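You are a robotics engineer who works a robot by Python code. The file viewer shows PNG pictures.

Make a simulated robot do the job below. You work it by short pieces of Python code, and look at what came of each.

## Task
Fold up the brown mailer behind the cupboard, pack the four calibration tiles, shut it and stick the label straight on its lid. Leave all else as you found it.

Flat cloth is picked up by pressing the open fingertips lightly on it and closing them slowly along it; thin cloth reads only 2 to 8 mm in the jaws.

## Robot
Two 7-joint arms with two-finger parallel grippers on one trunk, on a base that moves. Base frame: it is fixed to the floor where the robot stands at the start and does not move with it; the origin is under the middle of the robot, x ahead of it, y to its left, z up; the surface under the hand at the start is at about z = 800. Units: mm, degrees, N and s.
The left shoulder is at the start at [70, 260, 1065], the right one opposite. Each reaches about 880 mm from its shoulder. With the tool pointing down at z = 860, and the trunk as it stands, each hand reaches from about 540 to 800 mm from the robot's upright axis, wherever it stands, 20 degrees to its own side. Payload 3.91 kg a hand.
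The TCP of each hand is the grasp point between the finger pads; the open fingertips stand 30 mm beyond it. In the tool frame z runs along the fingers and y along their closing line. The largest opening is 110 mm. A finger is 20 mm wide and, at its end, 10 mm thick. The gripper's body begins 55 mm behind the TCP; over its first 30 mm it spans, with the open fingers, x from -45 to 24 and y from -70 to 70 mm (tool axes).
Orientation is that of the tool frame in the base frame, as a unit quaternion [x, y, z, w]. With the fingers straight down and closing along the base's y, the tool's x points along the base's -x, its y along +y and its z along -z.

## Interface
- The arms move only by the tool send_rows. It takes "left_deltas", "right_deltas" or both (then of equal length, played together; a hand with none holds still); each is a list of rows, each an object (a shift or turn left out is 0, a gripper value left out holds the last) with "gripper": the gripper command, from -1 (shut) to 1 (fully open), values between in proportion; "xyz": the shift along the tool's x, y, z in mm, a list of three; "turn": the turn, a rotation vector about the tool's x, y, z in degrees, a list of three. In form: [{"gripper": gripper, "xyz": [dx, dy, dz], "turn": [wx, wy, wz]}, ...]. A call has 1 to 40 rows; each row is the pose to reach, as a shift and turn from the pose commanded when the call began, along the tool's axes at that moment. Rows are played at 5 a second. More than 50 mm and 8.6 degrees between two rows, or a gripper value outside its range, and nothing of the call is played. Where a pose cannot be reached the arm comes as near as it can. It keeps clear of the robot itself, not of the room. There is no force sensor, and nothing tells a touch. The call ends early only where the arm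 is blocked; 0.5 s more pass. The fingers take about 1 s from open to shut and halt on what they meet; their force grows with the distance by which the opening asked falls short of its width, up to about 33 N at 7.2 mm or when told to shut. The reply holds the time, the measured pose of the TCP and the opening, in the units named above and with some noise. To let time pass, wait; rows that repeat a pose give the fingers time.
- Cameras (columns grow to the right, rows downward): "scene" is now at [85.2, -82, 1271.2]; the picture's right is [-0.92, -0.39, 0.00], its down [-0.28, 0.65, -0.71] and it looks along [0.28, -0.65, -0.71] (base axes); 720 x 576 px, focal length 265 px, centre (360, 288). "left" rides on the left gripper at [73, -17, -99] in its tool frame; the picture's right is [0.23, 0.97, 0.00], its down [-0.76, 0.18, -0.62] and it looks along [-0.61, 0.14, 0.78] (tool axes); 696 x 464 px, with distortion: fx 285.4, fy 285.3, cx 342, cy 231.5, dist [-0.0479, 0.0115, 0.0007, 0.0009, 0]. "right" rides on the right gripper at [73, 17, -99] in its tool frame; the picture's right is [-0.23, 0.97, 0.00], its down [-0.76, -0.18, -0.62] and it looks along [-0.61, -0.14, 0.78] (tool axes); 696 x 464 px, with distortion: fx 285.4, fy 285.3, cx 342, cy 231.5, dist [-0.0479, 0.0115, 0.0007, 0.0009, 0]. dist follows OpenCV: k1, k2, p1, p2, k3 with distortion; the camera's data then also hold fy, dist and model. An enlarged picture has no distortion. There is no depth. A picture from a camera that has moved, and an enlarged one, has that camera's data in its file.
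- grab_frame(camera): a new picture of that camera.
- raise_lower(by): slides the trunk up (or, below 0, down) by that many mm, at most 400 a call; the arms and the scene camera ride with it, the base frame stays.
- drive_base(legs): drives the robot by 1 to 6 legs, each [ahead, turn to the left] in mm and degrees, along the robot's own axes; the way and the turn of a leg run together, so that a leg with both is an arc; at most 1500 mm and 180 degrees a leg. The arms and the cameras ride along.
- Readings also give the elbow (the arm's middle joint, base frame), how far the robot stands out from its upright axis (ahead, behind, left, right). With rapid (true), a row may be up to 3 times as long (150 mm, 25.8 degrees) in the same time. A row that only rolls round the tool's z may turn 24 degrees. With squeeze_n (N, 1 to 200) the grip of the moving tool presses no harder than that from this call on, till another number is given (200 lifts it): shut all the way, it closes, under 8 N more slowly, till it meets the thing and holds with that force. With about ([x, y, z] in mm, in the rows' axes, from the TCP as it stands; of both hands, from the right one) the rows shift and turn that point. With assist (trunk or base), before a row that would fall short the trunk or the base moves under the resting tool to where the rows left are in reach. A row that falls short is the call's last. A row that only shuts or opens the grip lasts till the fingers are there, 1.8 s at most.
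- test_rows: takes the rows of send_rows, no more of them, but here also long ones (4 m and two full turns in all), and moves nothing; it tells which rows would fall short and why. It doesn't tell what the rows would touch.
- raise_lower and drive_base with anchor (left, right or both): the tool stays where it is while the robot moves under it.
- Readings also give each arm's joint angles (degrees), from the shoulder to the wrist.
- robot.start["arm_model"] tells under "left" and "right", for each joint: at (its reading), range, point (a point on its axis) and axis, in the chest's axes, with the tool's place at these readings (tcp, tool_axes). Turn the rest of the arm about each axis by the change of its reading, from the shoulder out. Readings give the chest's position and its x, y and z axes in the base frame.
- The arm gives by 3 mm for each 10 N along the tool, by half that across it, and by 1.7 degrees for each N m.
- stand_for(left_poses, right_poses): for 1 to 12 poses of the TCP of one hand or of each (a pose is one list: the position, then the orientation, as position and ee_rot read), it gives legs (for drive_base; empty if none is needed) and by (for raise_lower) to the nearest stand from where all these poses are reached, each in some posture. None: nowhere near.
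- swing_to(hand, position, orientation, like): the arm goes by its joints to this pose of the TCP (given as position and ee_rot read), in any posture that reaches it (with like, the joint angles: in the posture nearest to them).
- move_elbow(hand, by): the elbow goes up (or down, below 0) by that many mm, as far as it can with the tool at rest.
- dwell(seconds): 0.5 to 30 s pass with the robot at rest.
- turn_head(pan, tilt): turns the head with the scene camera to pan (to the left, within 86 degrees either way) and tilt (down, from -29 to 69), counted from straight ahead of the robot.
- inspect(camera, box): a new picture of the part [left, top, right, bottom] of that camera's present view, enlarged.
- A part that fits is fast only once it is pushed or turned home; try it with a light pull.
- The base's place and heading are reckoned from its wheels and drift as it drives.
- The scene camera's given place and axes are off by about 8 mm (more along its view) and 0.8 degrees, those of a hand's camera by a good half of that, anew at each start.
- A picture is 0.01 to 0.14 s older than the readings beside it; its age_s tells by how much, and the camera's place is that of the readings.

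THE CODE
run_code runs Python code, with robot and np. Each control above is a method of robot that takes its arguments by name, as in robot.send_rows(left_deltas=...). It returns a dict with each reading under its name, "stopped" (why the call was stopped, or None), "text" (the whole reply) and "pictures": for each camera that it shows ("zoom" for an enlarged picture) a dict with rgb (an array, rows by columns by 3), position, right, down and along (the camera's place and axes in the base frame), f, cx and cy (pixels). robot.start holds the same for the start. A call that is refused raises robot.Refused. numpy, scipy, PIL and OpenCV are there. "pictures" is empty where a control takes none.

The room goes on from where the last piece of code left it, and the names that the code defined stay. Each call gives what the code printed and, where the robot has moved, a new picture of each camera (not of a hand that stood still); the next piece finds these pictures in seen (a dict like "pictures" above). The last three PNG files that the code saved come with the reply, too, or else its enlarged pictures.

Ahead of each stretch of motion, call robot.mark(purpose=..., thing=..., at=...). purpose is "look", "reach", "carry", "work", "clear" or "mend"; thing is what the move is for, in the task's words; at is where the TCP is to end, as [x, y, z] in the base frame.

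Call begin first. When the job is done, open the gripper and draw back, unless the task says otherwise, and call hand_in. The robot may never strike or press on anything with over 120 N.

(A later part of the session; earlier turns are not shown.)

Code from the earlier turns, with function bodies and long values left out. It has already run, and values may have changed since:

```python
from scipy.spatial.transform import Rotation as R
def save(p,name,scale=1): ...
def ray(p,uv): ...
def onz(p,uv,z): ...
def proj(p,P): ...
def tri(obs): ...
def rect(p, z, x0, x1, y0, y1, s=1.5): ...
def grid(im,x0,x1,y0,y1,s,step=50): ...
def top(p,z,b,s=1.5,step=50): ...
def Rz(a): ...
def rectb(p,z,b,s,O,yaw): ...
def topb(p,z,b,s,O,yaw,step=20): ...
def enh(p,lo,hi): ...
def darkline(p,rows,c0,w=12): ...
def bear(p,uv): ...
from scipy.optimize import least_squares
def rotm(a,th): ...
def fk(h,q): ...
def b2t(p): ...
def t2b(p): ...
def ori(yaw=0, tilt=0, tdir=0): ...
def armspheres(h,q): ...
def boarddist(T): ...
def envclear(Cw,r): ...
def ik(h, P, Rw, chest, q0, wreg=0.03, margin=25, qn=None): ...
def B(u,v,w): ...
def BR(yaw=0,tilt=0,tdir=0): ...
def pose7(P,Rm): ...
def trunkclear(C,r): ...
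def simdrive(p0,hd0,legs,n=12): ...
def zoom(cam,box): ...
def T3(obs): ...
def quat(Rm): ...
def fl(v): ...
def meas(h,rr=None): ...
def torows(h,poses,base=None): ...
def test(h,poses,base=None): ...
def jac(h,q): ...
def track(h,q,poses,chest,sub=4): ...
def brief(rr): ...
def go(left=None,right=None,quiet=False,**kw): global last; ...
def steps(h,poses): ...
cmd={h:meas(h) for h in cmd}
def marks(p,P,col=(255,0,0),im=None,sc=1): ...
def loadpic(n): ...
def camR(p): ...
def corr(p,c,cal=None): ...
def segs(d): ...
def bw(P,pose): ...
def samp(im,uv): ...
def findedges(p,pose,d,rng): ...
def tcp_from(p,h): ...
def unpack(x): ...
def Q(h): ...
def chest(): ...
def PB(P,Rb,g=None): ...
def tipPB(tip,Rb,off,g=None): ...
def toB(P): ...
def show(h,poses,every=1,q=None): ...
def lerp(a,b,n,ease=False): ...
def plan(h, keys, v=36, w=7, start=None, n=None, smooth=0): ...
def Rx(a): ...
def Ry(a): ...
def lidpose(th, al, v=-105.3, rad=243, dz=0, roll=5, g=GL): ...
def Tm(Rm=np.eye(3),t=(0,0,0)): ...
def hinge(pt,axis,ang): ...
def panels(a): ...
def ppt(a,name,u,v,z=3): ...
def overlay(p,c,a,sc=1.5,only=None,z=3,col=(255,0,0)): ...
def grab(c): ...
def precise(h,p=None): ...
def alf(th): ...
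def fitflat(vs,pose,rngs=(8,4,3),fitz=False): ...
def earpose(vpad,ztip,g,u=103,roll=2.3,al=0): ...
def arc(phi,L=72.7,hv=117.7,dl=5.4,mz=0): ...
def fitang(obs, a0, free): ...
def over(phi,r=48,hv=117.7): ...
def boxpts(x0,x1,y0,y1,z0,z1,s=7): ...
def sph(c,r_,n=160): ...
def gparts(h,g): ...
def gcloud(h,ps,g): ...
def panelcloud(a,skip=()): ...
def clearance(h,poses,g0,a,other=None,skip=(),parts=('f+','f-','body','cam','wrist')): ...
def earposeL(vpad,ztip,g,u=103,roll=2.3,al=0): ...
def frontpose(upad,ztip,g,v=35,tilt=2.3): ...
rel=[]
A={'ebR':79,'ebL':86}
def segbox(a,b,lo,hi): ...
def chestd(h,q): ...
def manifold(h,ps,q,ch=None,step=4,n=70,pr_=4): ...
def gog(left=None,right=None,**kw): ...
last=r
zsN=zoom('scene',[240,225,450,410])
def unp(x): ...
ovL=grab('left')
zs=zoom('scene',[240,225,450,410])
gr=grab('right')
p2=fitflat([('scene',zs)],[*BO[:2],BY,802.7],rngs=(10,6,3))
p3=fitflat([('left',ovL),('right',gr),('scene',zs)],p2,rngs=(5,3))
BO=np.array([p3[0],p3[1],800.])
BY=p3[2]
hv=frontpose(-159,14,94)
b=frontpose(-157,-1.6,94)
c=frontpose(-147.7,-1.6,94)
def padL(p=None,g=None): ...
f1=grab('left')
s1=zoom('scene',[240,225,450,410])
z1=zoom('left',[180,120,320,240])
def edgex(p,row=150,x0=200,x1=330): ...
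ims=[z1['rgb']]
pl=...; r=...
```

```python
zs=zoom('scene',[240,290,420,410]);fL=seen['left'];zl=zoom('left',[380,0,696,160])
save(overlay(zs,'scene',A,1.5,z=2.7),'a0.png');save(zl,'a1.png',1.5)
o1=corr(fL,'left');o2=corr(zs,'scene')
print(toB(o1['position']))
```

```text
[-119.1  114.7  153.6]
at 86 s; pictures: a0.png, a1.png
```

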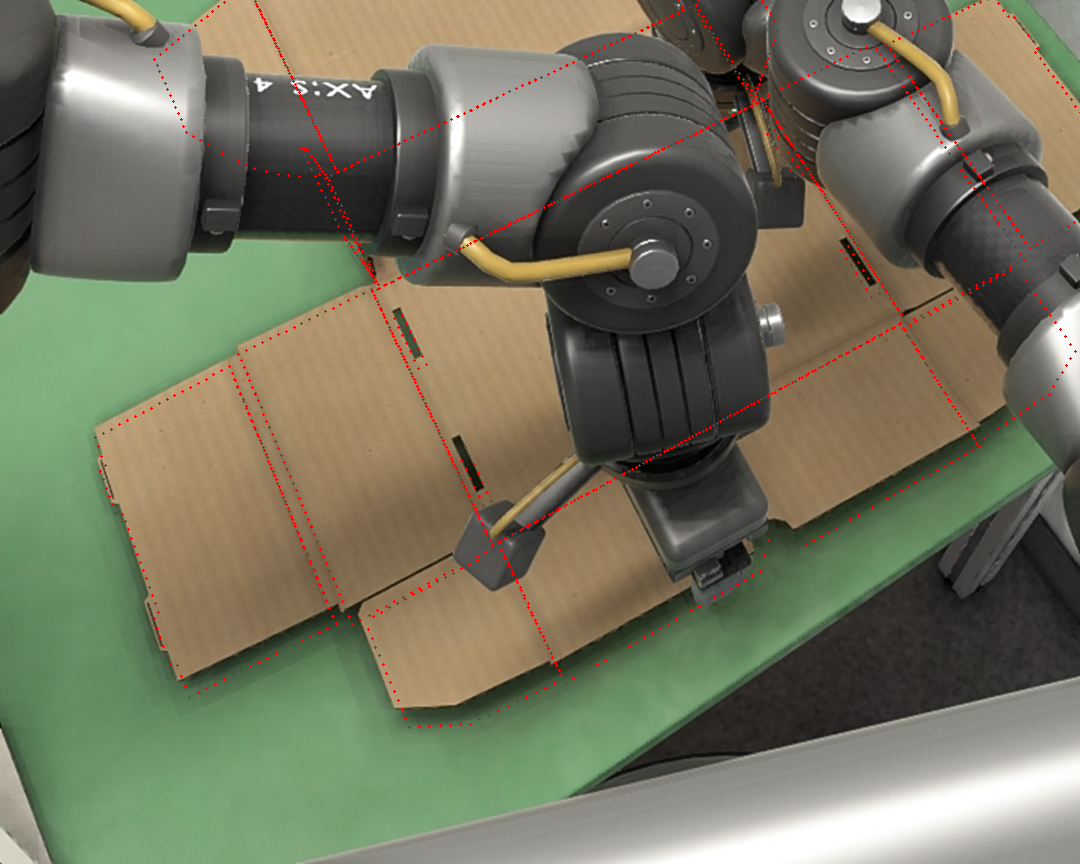

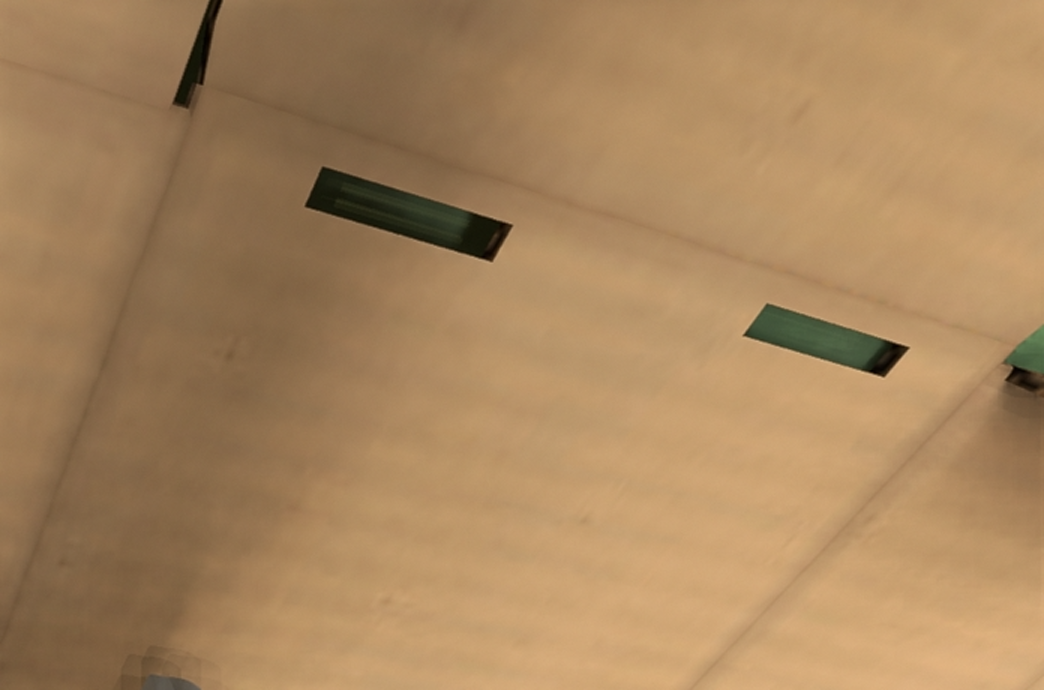

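```python
def fitfull(obs,a0,free,rot=True,prior=(3,3,3,3,3,3)):
    def res(x):
        a={**a0,**dict(zip(free,x[6:]))};T=panels(a)[0];Rm=R.from_rotvec(np.radians(x[3:6])).as_matrix();o=[]
        for c,p,n,u,v,z,uv in obs:
            Pw=B(*(Rm@(T[n]@[u,v,z,1])[:3]+x[:3]));pc=corr(p,c);o.append((proj(pc,Pw)[0]-uv)*np.linalg.norm(Pw-pc['position'])/p['f'])
        return np.concatenate(o+[x[:6]/np.array(prior)*0.5])
    s=least_squares(res,np.r_[np.zeros(6)+1e-3,[a0.get(k,0)+.01 for k in free]]);print('shift',s.x[:3],'rot',s.x[3:6],dict(zip(free,s.x[6:].round(1).tolist())),'res mm',s.fun[:-6].round(1));return s.x
h=lambda *a:np.array(a)/1.5
obs=[('left',zl,'base',u,v,2.7,h(*uv)) for (u,v),uv in[((-56.5,116.5),(323,167)),((-56.5,112),(305,206)),((-25,116.5),(513,225)),((-25,112),(492,262)),((25,116.5),(767,304)),((25,112),(743,336)),((56.5,116.5),(909,347)),((56.5,112),(885,377))]]
obs+=[('scene',zs,n,u,v,2.7,h(*uv)) for n,(u,v),uv in[('base',(71,275.7),(95,429)),('base',(-71,275.7),(178,679)),('front',(-134,190),(395,707)),('front',(-146.5,165),(458,705)),('front',(-151.7,-118),(977,427)),('base',(-25,-114.2),(845,238)),('base',(-56.5,-114.2),(872,283))]]
obs+=[('left',fL,'front',-151.7,11,2.7,np.array((241,223))),('left',fL,'front',-151.7,-11,2.7,np.array((241,250))),('left',fL,'front',-141,0,2.7,np.array((259,236)))]
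x=fitfull(obs,{'front':3},['front'],prior=(20,20,20,20,20,20))
```

```text
shift [ 3.  -0.5  5.3] rot [ 0.1  4.7 -0.4] {'front': 5.2} res mm [ 0.4  0.1  0.5  0.1  0.   0.2  0.1 -0.2  0.4  0.2  0.5 -0.1 -0.2  0.2 -0.5 -0.2  0.  -0.6  0.5  0.9  0.5  0.7 -0.9 -0.   1.8 -1.1 -1.1  0.4  0.8  0.8  0.
 -1.1 -0.2 -0.1  0.6  0.4]
at 86 s; pictures: none, as the robot has not moved
```

```python
cR=cmd['right'];cL=cmd['left']
pr=[(cR[0]+[0,0,-d_],cR[1]) for d_ in(2,4,6,7.5)]
pl=[(cL[0]+Rz(BY)@[d_,0,0],cL[1]) for d_ in(1.2,2.4,3.4,4.2)]
robot.mark(purpose='work',thing='brown mailer front wall',at=fl(pl[-1][0]))
r=go(left=pl,right=pr);f=grab('left');padL(f);precise('right');print('edge',edgex(f))
zl=zoom('left',[380,0,696,160]);save(zl,'a1.png',1.5)
```

```text
left: P[ 256. -481.  856.] box[-97.8  37.5  56. ] err[-4.1  2.5 -0.2] rot[ 0.1  0.2 -0.6] open 95.7 q[57, -8, -112, 80, -68, -31, 105] elbowT[ 461. -239. 1207.]
right: P[ 376.2 -631.9  835.5] box[ 57.3 -77.3  35.5] err[ 3.1 -1.3 16.7] rot[ 0.1 -0.2 -0.6] open 90.5 q[18, -5, -20, 69, -10, -82, 13] elbowT[ 169. -554. 1072.]
t 87.4 chest [-9.6, -279.6, 1421.7] base [-7.7, -281.0, -31.7] stopped None
["left joints allow a turn about the tool's z of: [300.0, -80.0]", "right joints allow a turn about the tool's z of: [40.0, -320.0]"]
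left true-cmd (box) [-5.48, 1.43, 0.0] rot [-0.05, 0.15, -0.4] box [-99.2  36.4  56.2]
   g 95.7 near pad [-145.9   36.7   24.4] far pad [-50.3  36.1  28. ]
right true-cmd (box) [1.75, -2.07, 14.84] rot [0.01, -0.25, -0.72] box [ 55.9 -78.1  33.6]
edge 242
at 87 s; pictures: scene, a1.png
```

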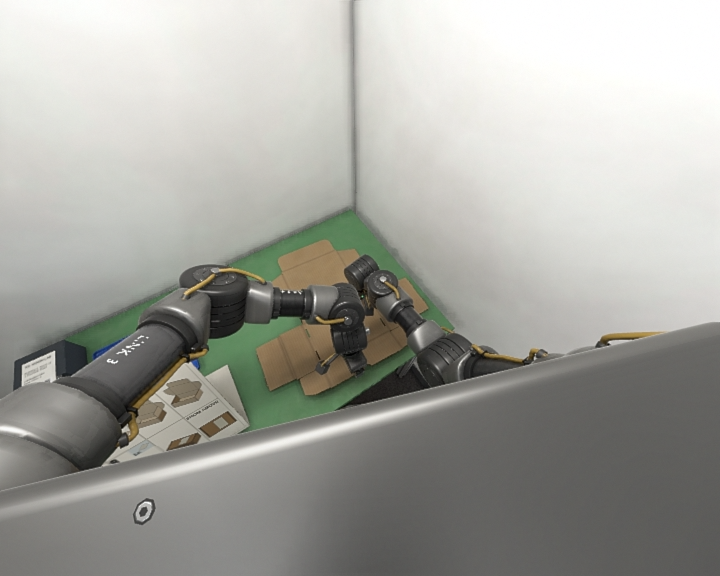

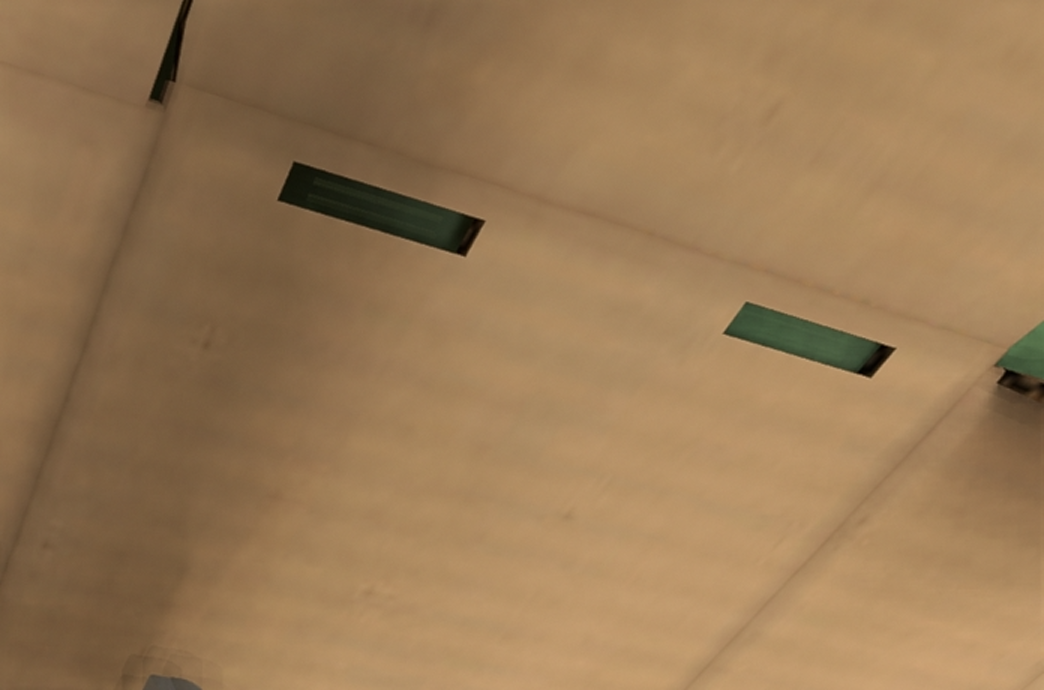

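```python
zs=zoom('scene',[240,290,420,410]);fL=f
obs=[('left',zl,'base',u,v,2.7,h(*uv)) for (u,v),uv in[((-56.5,116.5),(294,162)),((-56.5,112),(278,200)),((-25,116.5),(486,220)),((-25,112),(466,256)),((25,116.5),(747,302)),((25,112),(723,333)),((56.5,116.5),(896,348)),((56.5,112),(871,378))]]
obs+=[('left',fL,'front',-151.7,11,2.7,np.array((241,223))),('left',fL,'front',-151.7,-11,2.7,np.array((241,250)))]
x=fitfull(obs,{'front':3},['front'],prior=(5,3,10,1,20,1))
save(overlay(zs,'scene',{**A,'front':18},1.5,z=2.7),'a0.png');save(fL,'a1.png',1.3)
```

```text
shift [ 2.8 -1.1  1.5] rot [ 0.7  2.  -0.6] {'front': 14.6} res mm [ 0.2  0.1  0.1 -0.1 -0.4  0.2 -0.3 -0.2  0.3  0.2  0.4  0.  -0.1  0.1 -0.1 -0.4  0.1 -0.5 -0.1  0.4]
at 87 s; pictures: a0.png, a1.png
```

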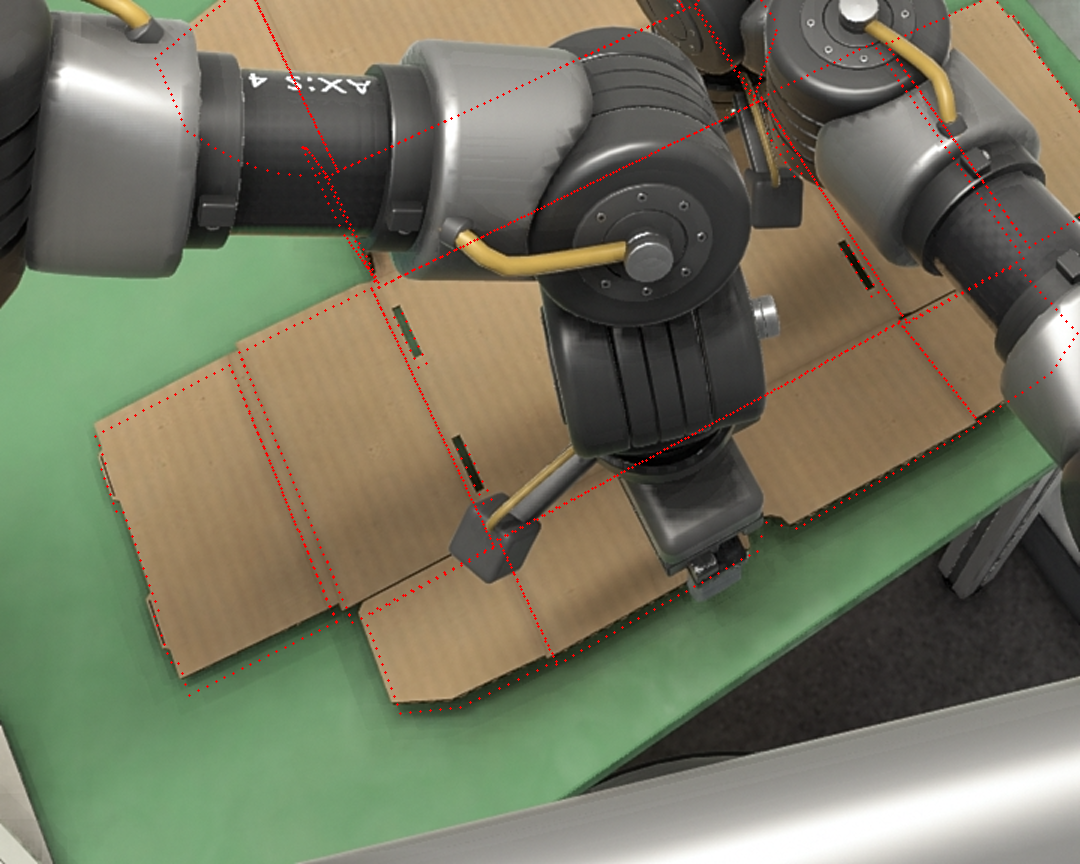

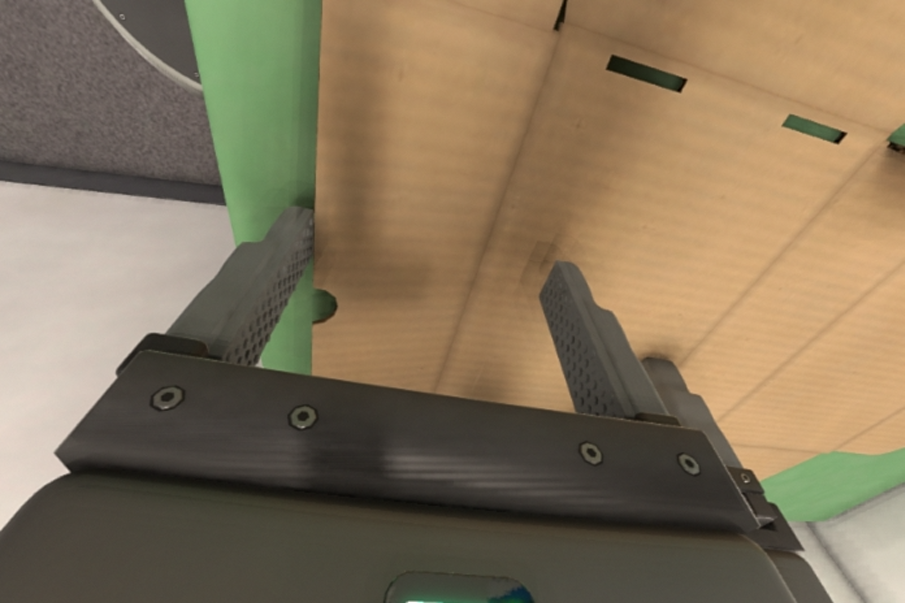

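```python
BO=B(3.3,-0.5,0);BY=BY-0.4
pl=[]
for ph,dl,mz in[(25,6,1.8),(32,5.5,2.2),(39,4.8,3),(47,4,4),(56,3,5)]:
    v,z_=arc(ph,L=75.2,hv=76.5,dl=dl,mz=mz);pl.append(frontpose(-v,z_,94))
r=gog(left=pl,quiet=True);f=grab('left');padL(f);precise('right');e=edgex(f,row=140,x0=170);print('edge',e);save(f,'a1.png')
assert e is not None and e<256
pl=[];v,z_=arc(65,L=75.2,hv=76.5,dl=2,mz=8);pl.append(frontpose(-v,z_,94))
for ph,g,ro in[(73,84,3),(86,70,4),(100,56,5),(116,46,6),(132,44,7),(146,44,8),(157,44,8),(164,44,8),(168,44,8)]:
    v,z_=over(ph,r=54 if ph>90 else 58,hv=76.5);pl.append(frontpose(-v,z_,g,tilt=ro))
robot.mark(purpose='work',thing='brown mailer front wall',at=fl(pl[-1][0]))
r=gog(left=pl)
ovL=grab('left');padL(ovL);precise('right')
save(overlay(ovL,'left',{**A,'front':167},1.2,only=['front','ef','base']),'a0.png')
```

```text
left true-cmd (box) [-3.86, 1.76, 0.81] rot [0.03, 0.41, -0.38] box [-74.9  36.8  90.7]
   g 95.2 near pad [-121.5   37.1   59.1] far pad [-26.3  36.4  62.3]
right true-cmd (box) [2.8, -1.02, 14.71] rot [0.01, -0.23, -0.85] box [ 54.2 -76.2  33.5]
edge 244
left: P[ 338.8 -505.5  857.9] box[-15.1  35.6  57.9] err[-8.7  0.6 11. ] rot[ 0.   1.9 -0.5] open 46.5 q[61, -6, -113, 71, -63, -27, 94] elbowT[ 482. -233. 1229.]
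right: P[ 375.3 -630.7  832.2] box[ 53.3 -75.5  32.2] err[ 1.9 -0.3 13.4] rot[ 0.1 -0.9 -0.8] open 90.5 q[18, -5, -20, 68, -10, -81, 13] elbowT[ 171. -555. 1071.]
t 91.3 chest [-11.7, -277.3, 1420.7] base [-7.8, -280.9, -31.7] stopped None
["left joints allow a turn about the tool's z of: [140.0, -170.0]"]
left true-cmd (box) [-10.04, -0.48, 9.66] rot [-0.01, 2.02, -0.36] box [-16.4  34.5  56.5]
   g 46.5 near pad [-36.4  34.6  24.3] far pad [ 9.8 34.3 29.1]
right true-cmd (box) [1.25, -0.48, 13.26] rot [0.08, -0.49, -0.83] box [ 52.6 -75.6  32. ]
at 92 s; pictures: scene, left, a1.png, a0.png
```

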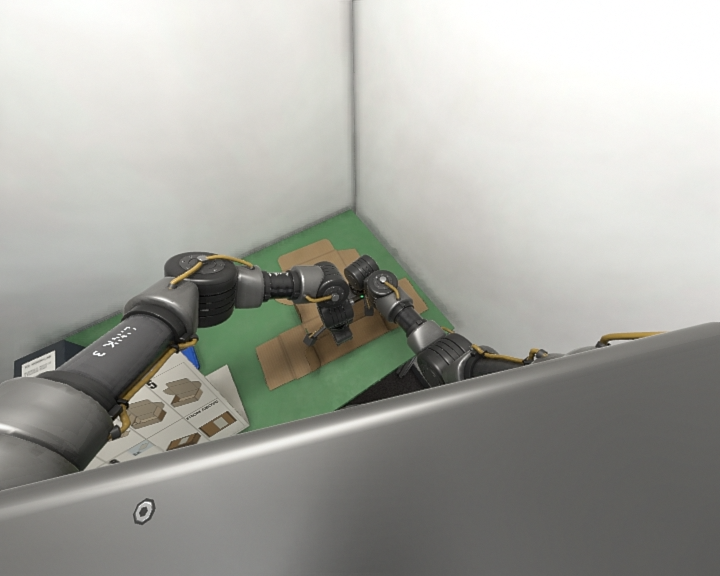

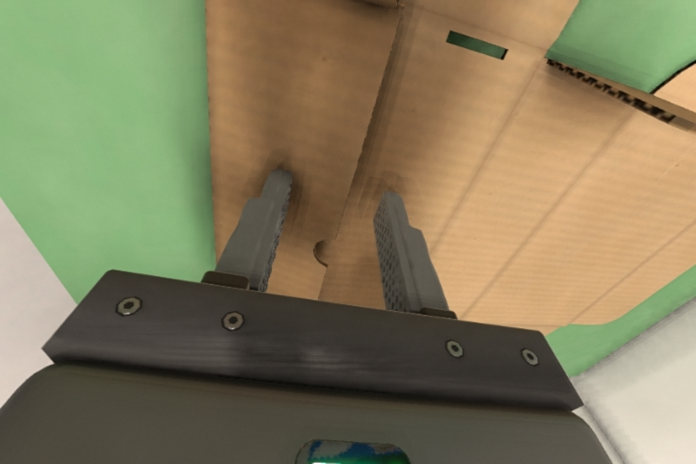

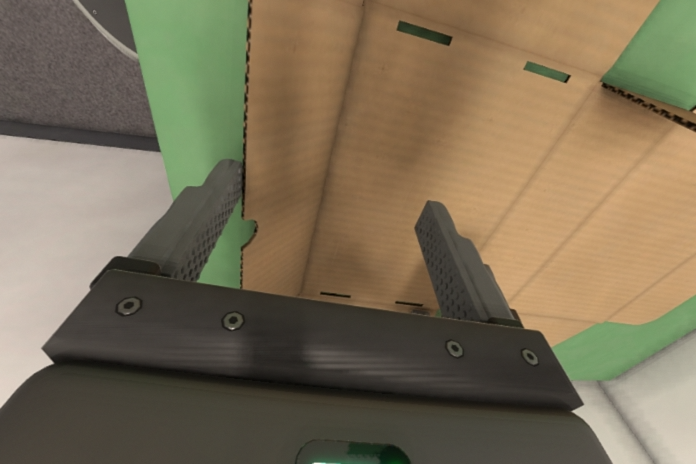

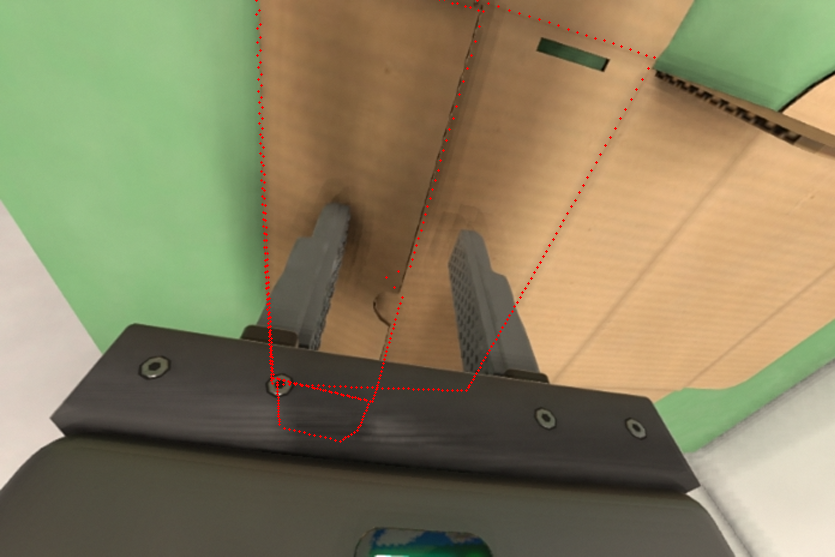

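```python
zs=zoom('scene',[270,290,420,400]);save(zs,'a0.png',1.5);gr=grab('right');save(gr,'a1.png',1.4)
```

```text
at 92 s; pictures: a0.png, a1.png
```

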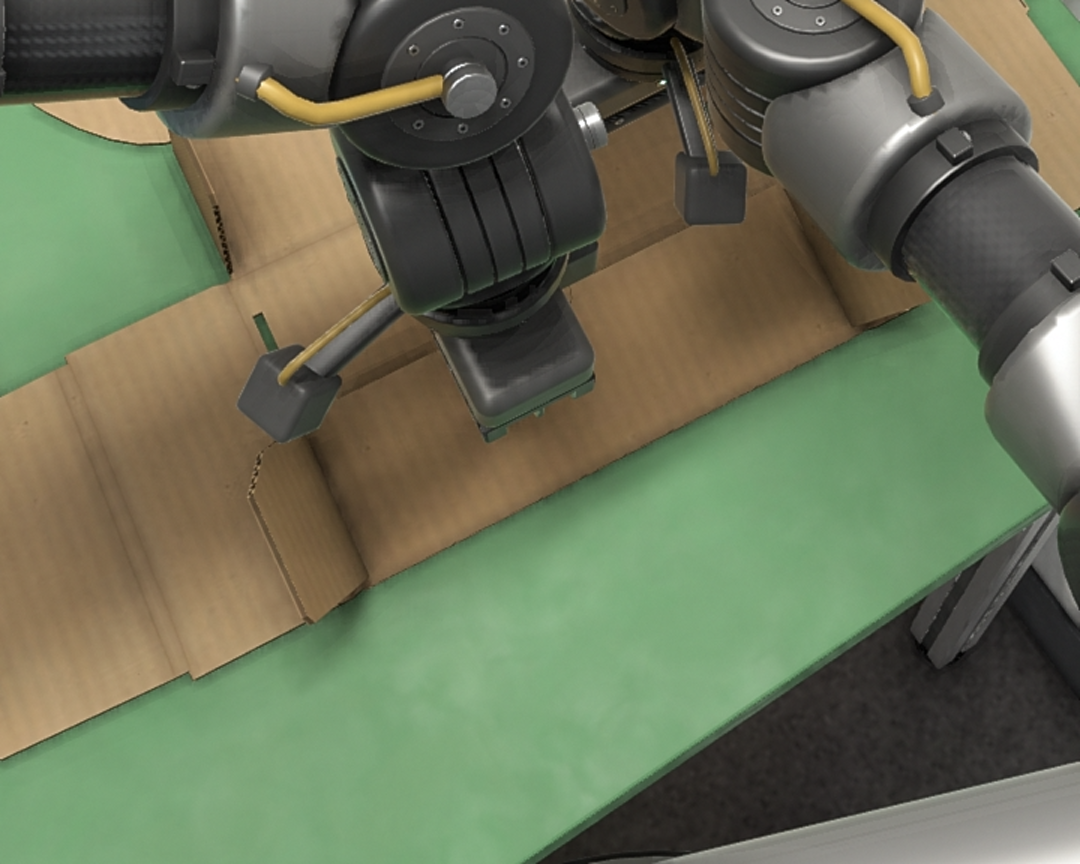

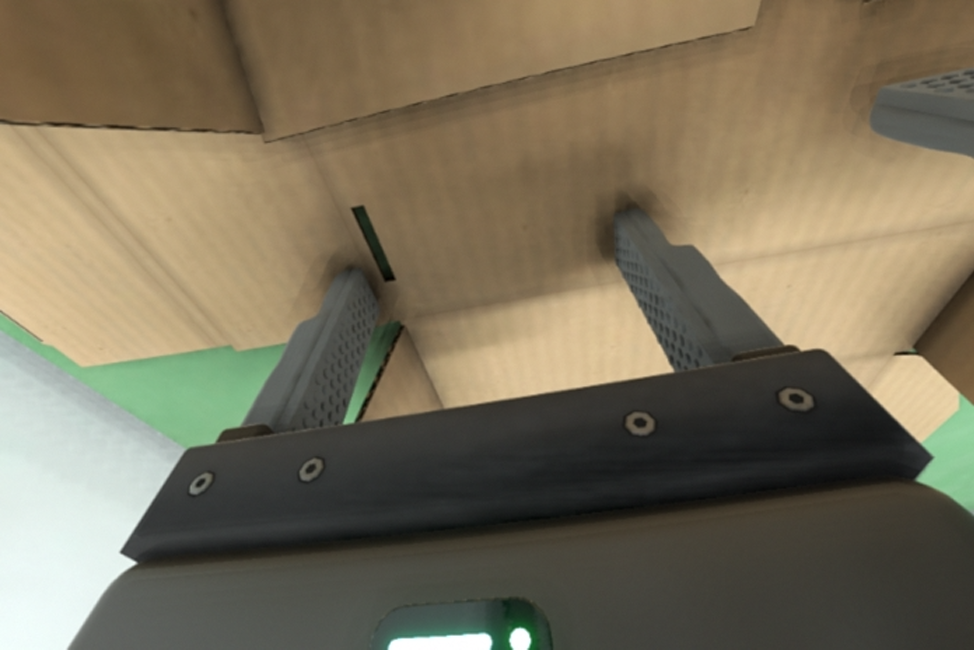

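```python
pl=[]
for ph,g,ro in[(156,48,8),(142,54,7),(124,64,6),(104,76,4),(86,84,2)]:
    v,z_=over(ph,r=54,hv=76.5);pl.append(frontpose(-v,z_,g,tilt=ro))
pl+=[frontpose(-105,56,84,tilt=0,v=40),frontpose(-126,56,84,tilt=0,v=45)]
cR=cmd['right'];pr=[(cR[0]+[0,0,d_],cR[1]) for d_ in(0,0,0,1,2,3,4)]
robot.mark(purpose='clear',thing='brown mailer front wall',at=fl(pl[-1][0]))
r=gog(left=pl,right=pr);padL();precise('right')
zs=zoom('scene',[270,290,420,400]);save(zs,'a0.png',1.5)
```

```text
left: P[ 275.1 -477.1  887.1] box[-84.   46.1  87.1] err[0.  1.1 1.1] rot[ 0.2  0.  -0.2] open 83.6 q[60, -5, -109, 85, -71, -28, 107] elbowT[ 482. -224. 1225.]
right: P[ 375.7 -630.8  832.2] box[ 53.7 -75.5  32.2] err[ 2.3 -0.3  9.4] rot[ 0.1 -0.2 -0.8] open 90.5 q[17, -5, -20, 69, -10, -82, 13] elbowT[ 170. -554. 1072.]
t 94.3 chest [-7.8, -278.9, 1420.5] base [-7.7, -281.0, -31.7] stopped None
["left joints allow a turn about the tool's z of: [300.0, -70.0]", "right joints allow a turn about the tool's z of: [50.0, -320.0]"]
left true-cmd (box) [-0.93, 2.11, 0.08] rot [0.01, 0.01, 0.02] box [-84.9  47.1  86.1]
   g 83.6 near pad [-126.7   47.1   56.1] far pad [-43.1  47.1  56.1]
right true-cmd (box) [3.33, -1.11, 10.87] rot [0.0, -0.2, -0.8] box [ 54.7 -76.3  33.6]
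at 94 s; pictures: scene, left, a0.png
```

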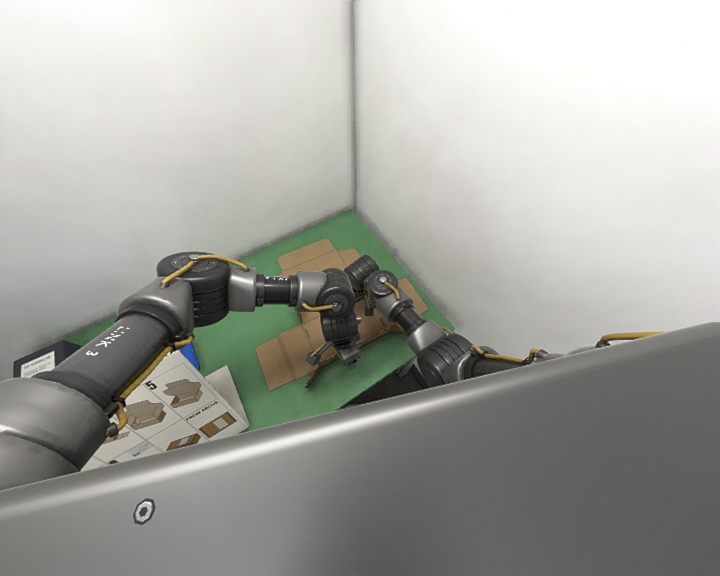

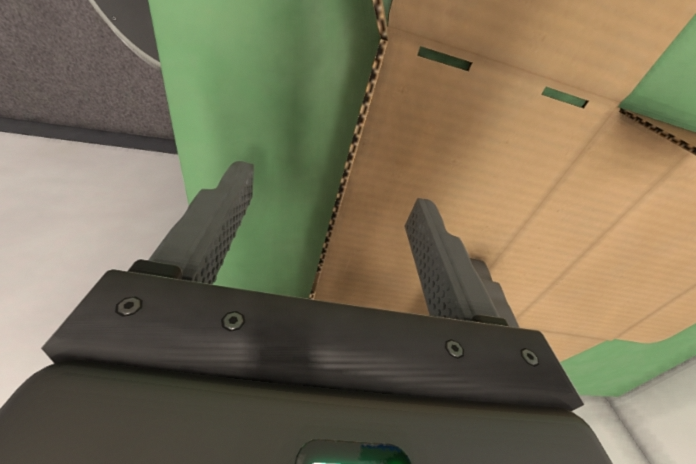

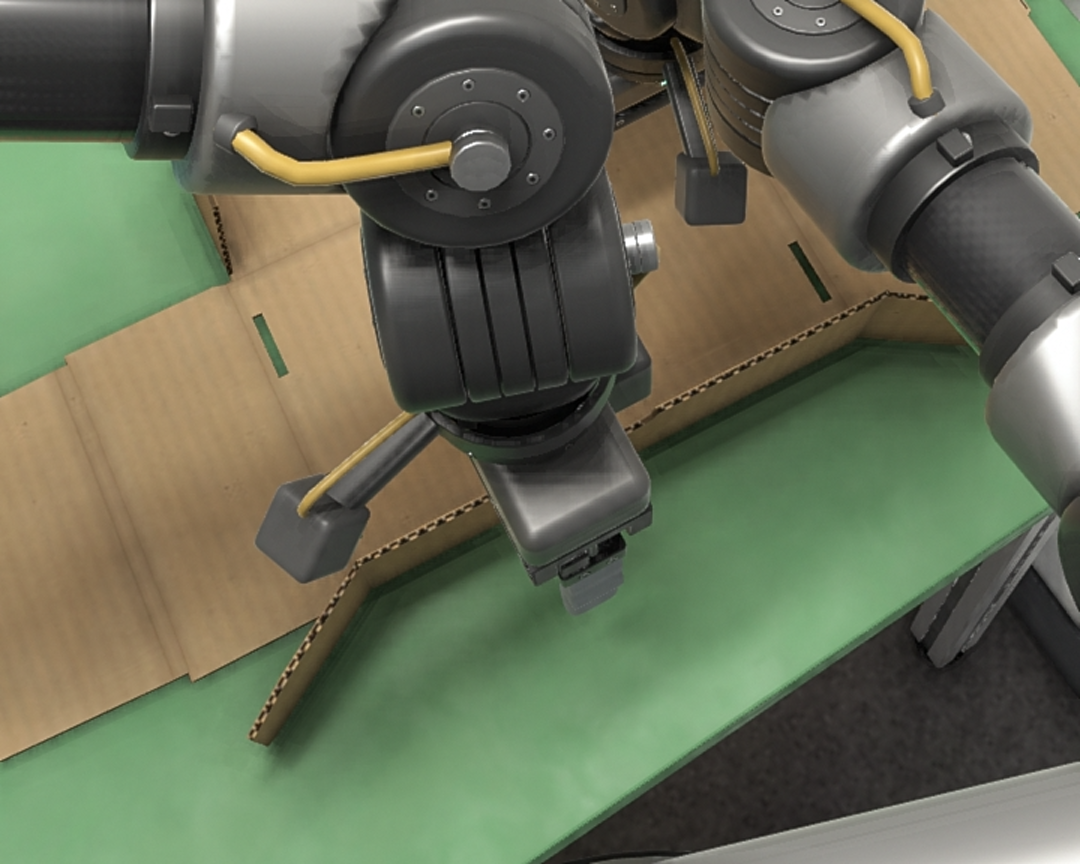

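```python
fL=seen['left'];gr=grab('right');zs2=zoom('scene',[240,225,450,410])
p3=fitflat([('left',fL),('right',gr),('scene',zs2)],[*BO[:2],BY,802.7],rngs=(6,3));BO=np.array([p3[0],p3[1],800.]);BY=p3[2]
A=fitang([('scene',zs,'front',-151.7,118,1.4,h(357,566)),('scene',zs,'front',-151.7,-118,1.4,h(886,292)),('scene',zs,'efL',-134,190,1.4,h(252,737)),('left',fL,'front',-151.7,118,1.4,np.array((385,36)))],{**A,'front':88,'efL':-30,'efR':-30},['front','efL'])
A['efR']=A['efL']
save(overlay(zs,'scene',A,1.5,z=1.4,only=['front','ef','eb','slot']),'a0.png');save(overlay(fL,'left',A,1.5,z=1.4,only=['front','ef','eb','slot']),'a1.png')
print(ppt(A,'efL',-79.5,186,1.4))
```

```text
fit [346.37, -543.1, -16.11, 802.7] [17, 15, 86] 0.5
{'front': 81.4, 'efL': -31.5} res [-1.  -0.8  1.3  0.5 -1.5  2.2 -0.4  3.4]
[-112.3  175.9   -0.9]
at 94 s; pictures: a0.png, a1.png
```

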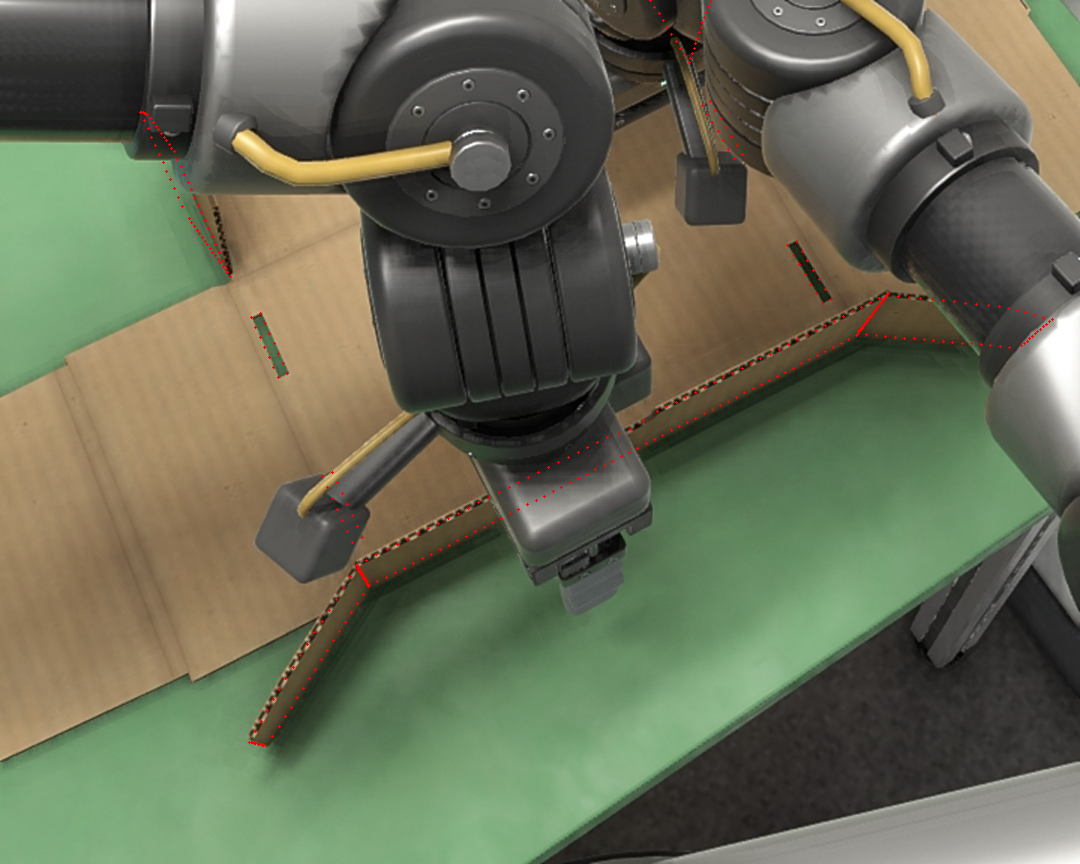

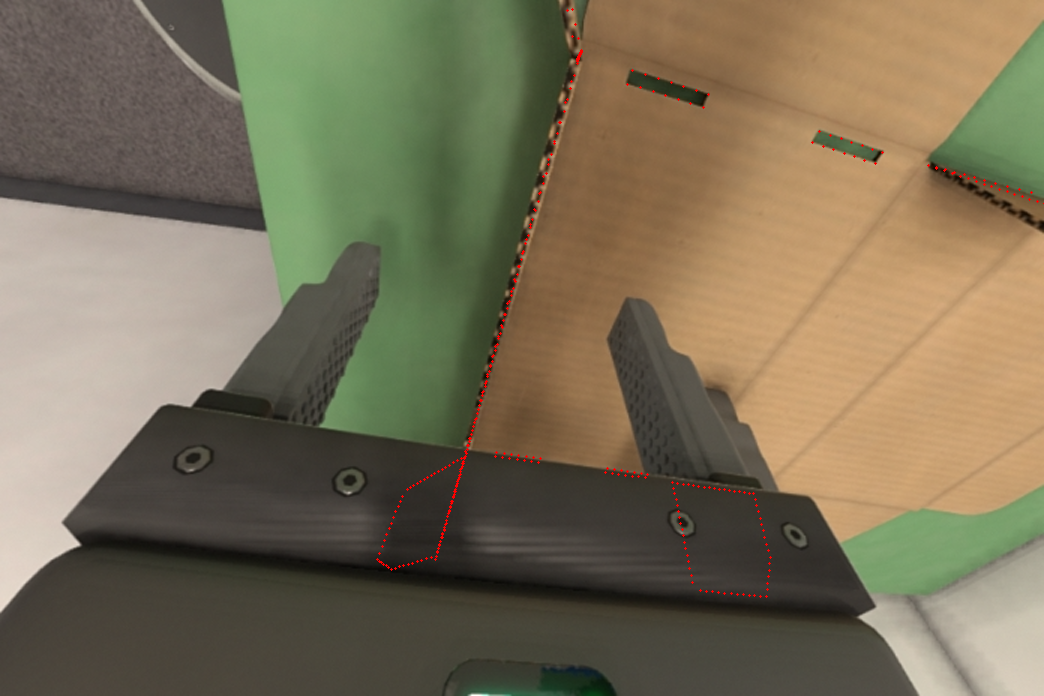

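```python
A['ebL']=92
def earpost(e,sg=1,r=48,z=15,extra=0,yaw=-90,g=0,uh=-79):
    s,c=np.sin(np.radians(e)),np.cos(np.radians(e));off=1.4+10*(abs(s)+abs(c))+extra
    return PB((uh+r*s-off*c,sg*(117.7+r*c+off*s),z+30),ori(yaw,0,0),g)
st=earpost(-31,extra=12,z=18)
pl=plan('left',[PB((-90,55,116),ori(-90),60),PB((-122,90,100),ori(-90),0),PB((-131,124,66),ori(-90),0),st],v=22,smooth=1)
es=[-31,-15,0,17,34,51,68,85,102,119,135,149,160,168,168,168]
sw=[earpost(e) for e in es]
qh=show('left',pl,3);show('left',sw,3,q=qh)
gs=[83]*3+[50,25]+[0]*20
clearance('left',[(p[0],p[1],g) for p,g in zip(pl,gs)],84,A,(cmd['right'],90),skip=('base',))
clearance('left',sw,0,[{**A,'efL':e} for e in es],(cmd['right'],90),skip=('base','efL'))
print([ (toB(p[0]).round().tolist(),p[2]) for p in pl]);print(test('left',pl+sw))
```

```text
l 2 [-107.   74.  107.] [61, -2, -109, 96, -75, -31, 115] e 0.0 clr [306, 305, 430, 103, 155] trunk 66
l 5 [-128.  116.   74.] [57, 2, -113, 100, -72, -37, 114] e 0.1 clr [347, 309, 420, 64, 122] trunk 67
l 7 [-127.  145.   48.] [55, 6, -115, 99, -66, -39, 108] e 0.1 clr [379, 308, 411, 41, 96] trunk 72
l 2 [-90. 166.  45.] [57, 11, -115, 98, -62, -37, 100] e 0.0 clr [404, 292, 402, 49, 93] trunk 86
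l 5 [-51. 160.  45.] [59, 12, -114, 93, -60, -32, 95] e 0.0 clr [400, 283, 402, 63, 93] trunk 91
l 8 [-29. 121.  45.] [60, 7, -113, 85, -61, -28, 92] e 0.0 clr [362, 288, 412, 72, 93] trunk 82
l 11 [-41.  84.  45.] [59, 2, -112, 80, -62, -27, 93] e 0.0 clr [326, 303, 422, 78, 93] trunk 69
l 14 [-56.  74.  45.] [58, 0, -112, 80, -63, -28, 95] e 0.0 clr [315, 311, 425, 80, 93] trunk 64
l 15 [-56.  74.  45.] [58, 0, -112, 80, -63, -28, 95] e 0.0 clr [315, 311, 425, 80, 93] trunk 64
left {'f+': (1, 'front', 3), 'hand': (61, 'body', 0), 'f-': (15, 'efL', 7), 'body': (27, 'front', 7), 'table': (103, 'body', 7), 'cam': (99, 'efL', 7), 'wrist': (79, 'efL', 7)}
left {'f+': (14, 'outL', 8), 'hand': (62, 'wrist', 12), 'f-': (11, 'front', 13), 'body': (24, 'front', 7), 'table': (100, 'body', 0), 'cam': (68, 'front', 15), 'wrist': (72, 'front', 13)}
[([-90.0, 51.0, 102.0], 60), ([-96.0, 61.0, 110.0], 0), ([-107.0, 74.0, 107.0], 0), ([-118.0, 88.0, 99.0], 0), ([-125.0, 102.0, 88.0], 0), ([-128.0, 116.0, 74.0], 0), ([-129.0, 130.0, 61.0], 0), ([-127.0, 145.0, 48.0], 0)]
every row is in reach
at 94 s; pictures: scene
```

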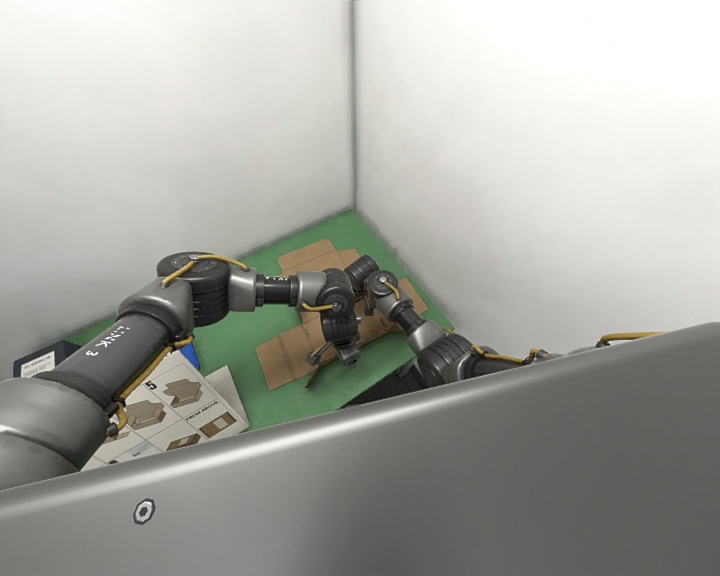

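```python
pl=[PB((-85,49,106),ori(-90),70),PB((-92,56,121),ori(-90),40),PB((-106,72,125),ori(-90),0),PB((-120,92,122),ori(-90),0),PB((-130,112,108),ori(-90),0),PB((-134,128,88),ori(-90),0),PB((-133,138,66),ori(-90),0),st]
clearance('left',[(p[0],p[1],g) for p,g in zip(pl,[84,80,60,40,20,5,0,0])],84,A,(cmd['right'],90),skip=('base',))
robot.mark(purpose='work',thing='brown mailer left front ear',at=fl(sw[-1][0]))
r=gog(left=pl+sw,squeeze_n=12)
ovL=grab('left');precise('left',ovL);precise('right')
rel=[earpost(e) for e in(155,135,112,90,70)]+[PB((-28,192,52),ori(-84),0)]
robot.mark(purpose='clear',thing='brown mailer left front ear',at=fl(rel[-1][0]))
r=gog(left=rel)
save(ovL,'a1.png');zs=zoom('scene',[270,290,420,400]);save(zs,'a0.png',1.5)
```

```text
left {'f+': (2, 'efL', 7), 'hand': (57, 'body', 0), 'f-': (15, 'efL', 7), 'body': (27, 'front', 7), 'table': (103, 'body', 7), 'cam': (99, 'efL', 7), 'wrist': (79, 'efL', 7)}
left: P[ 256.3 -389.1  894. ] box[-129.3  123.    94. ] err[-73.2  49.5  49. ] rot[-2.1 -3.  -1.1] open 63.2 q[64, 0, -121, 108, -68, -38, 122] elbowT[ 505. -195. 1237.]
right: P[ 378.1 -630.1  833.2] box[ 54.6 -74.8  33.2] err[ 4.4  1.1 10.4] rot[ 0.2  0.1 -0.6] open 90.2 q[17, -5, -20, 69, -10, -82, 13] elbowT[ 172. -553. 1067.]
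t 96.3 chest [-7.2, -283.3, 1420.2] base [-7.6, -281.0, -31.6] stopped stopped in row 8 (left hand): the arm was blocked; the commanded pose is now the measured one
["left joints allow a turn about the tool's z of: [300.0, -50.0]", 'stopped in row 8 (left hand): the arm was blocked; the commanded pose is now the measured one']
Traceback (most recent call last):
  File "code72", line 5, in <module>
    r=gog(left=pl+sw,squeeze_n=12)
  File "code56", line 9, in gog
    return go(left,right,**kw)
  File "code27", line 20, in go
    if rr['stopped']: raise RuntimeError('stopped: '+str(rr['stopped']))
                      ^^^^^^^^^^^^^^^^^^^^^^^^^^^^^^^^^^^^^^^^^^^^^^^^^^
RuntimeError: stopped: stopped in row 8 (left hand): the arm was blocked; the commanded pose is now the measured one
at 97 s; pictures: scene, left
```

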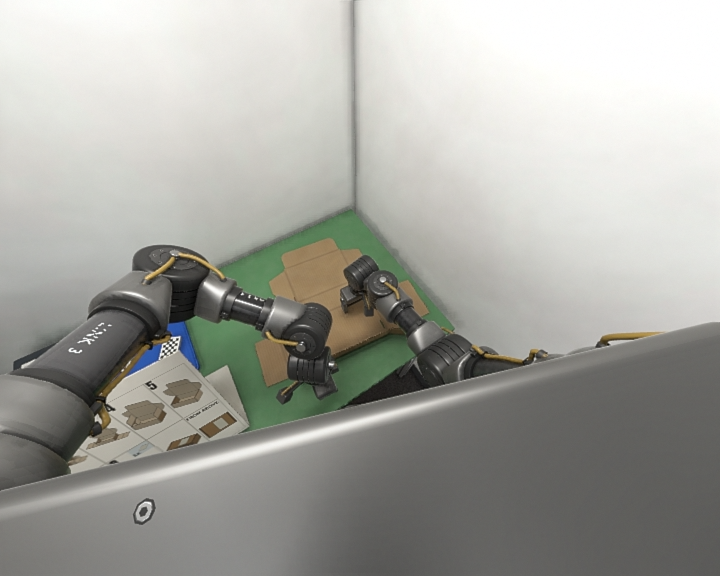

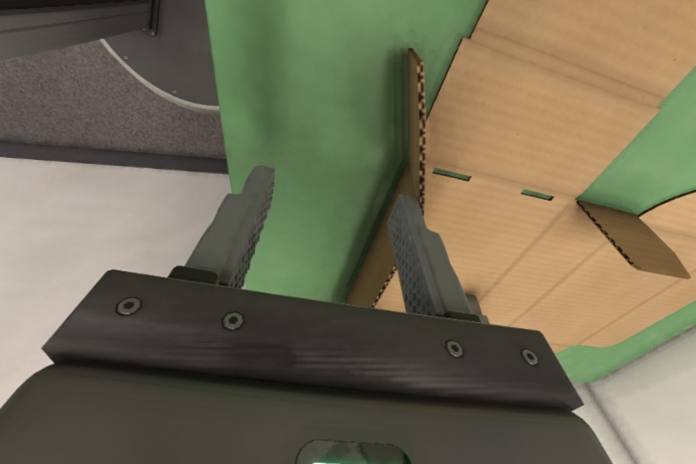

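```python
fL=seen['left'];cmd['left']=tcp_from(fL,'left');print(toB(cmd['left'][0]),np.degrees(R.from_matrix(cmd['left'][1]@(Rz(BY)@ori(-90)).T).as_rotvec()))
gr=grab('right');precise('right',gr);zs2=zoom('scene',[240,225,450,410])
p3=fitflat([('left',fL),('right',gr),('scene',zs2)],[*BO[:2],BY,802.7],rngs=(6,3));print(BO,BY)
zl=zoom('left',[330,30,520,290]);save(overlay(fL,'left',A,1.5,z=1.4,only=['front','ef','eb','slot']),'a0.png');zs=zoom('scene',[260,300,410,420]);save(overlay(zs,'scene',A,1.5,z=1.4,only=['front','ef','eb','slot']),'a1.png');save(zl,'a2.png',1.3)
```

```text
[-130.7  123.6   95.1] [-3.  -2.  -1.1]
right true-cmd (box) [1.93, 0.99, 11.59] rot [-0.07, 0.08, -0.37] box [ 52.1 -74.9  34.3]
fit [348.2, -542.7, -18.48, 802.7] [11, 6, 50] 0.52
[ 346.4 -543.1  800. ] -16.1104016725674
at 97 s; pictures: a0.png, a1.png, a2.png
```

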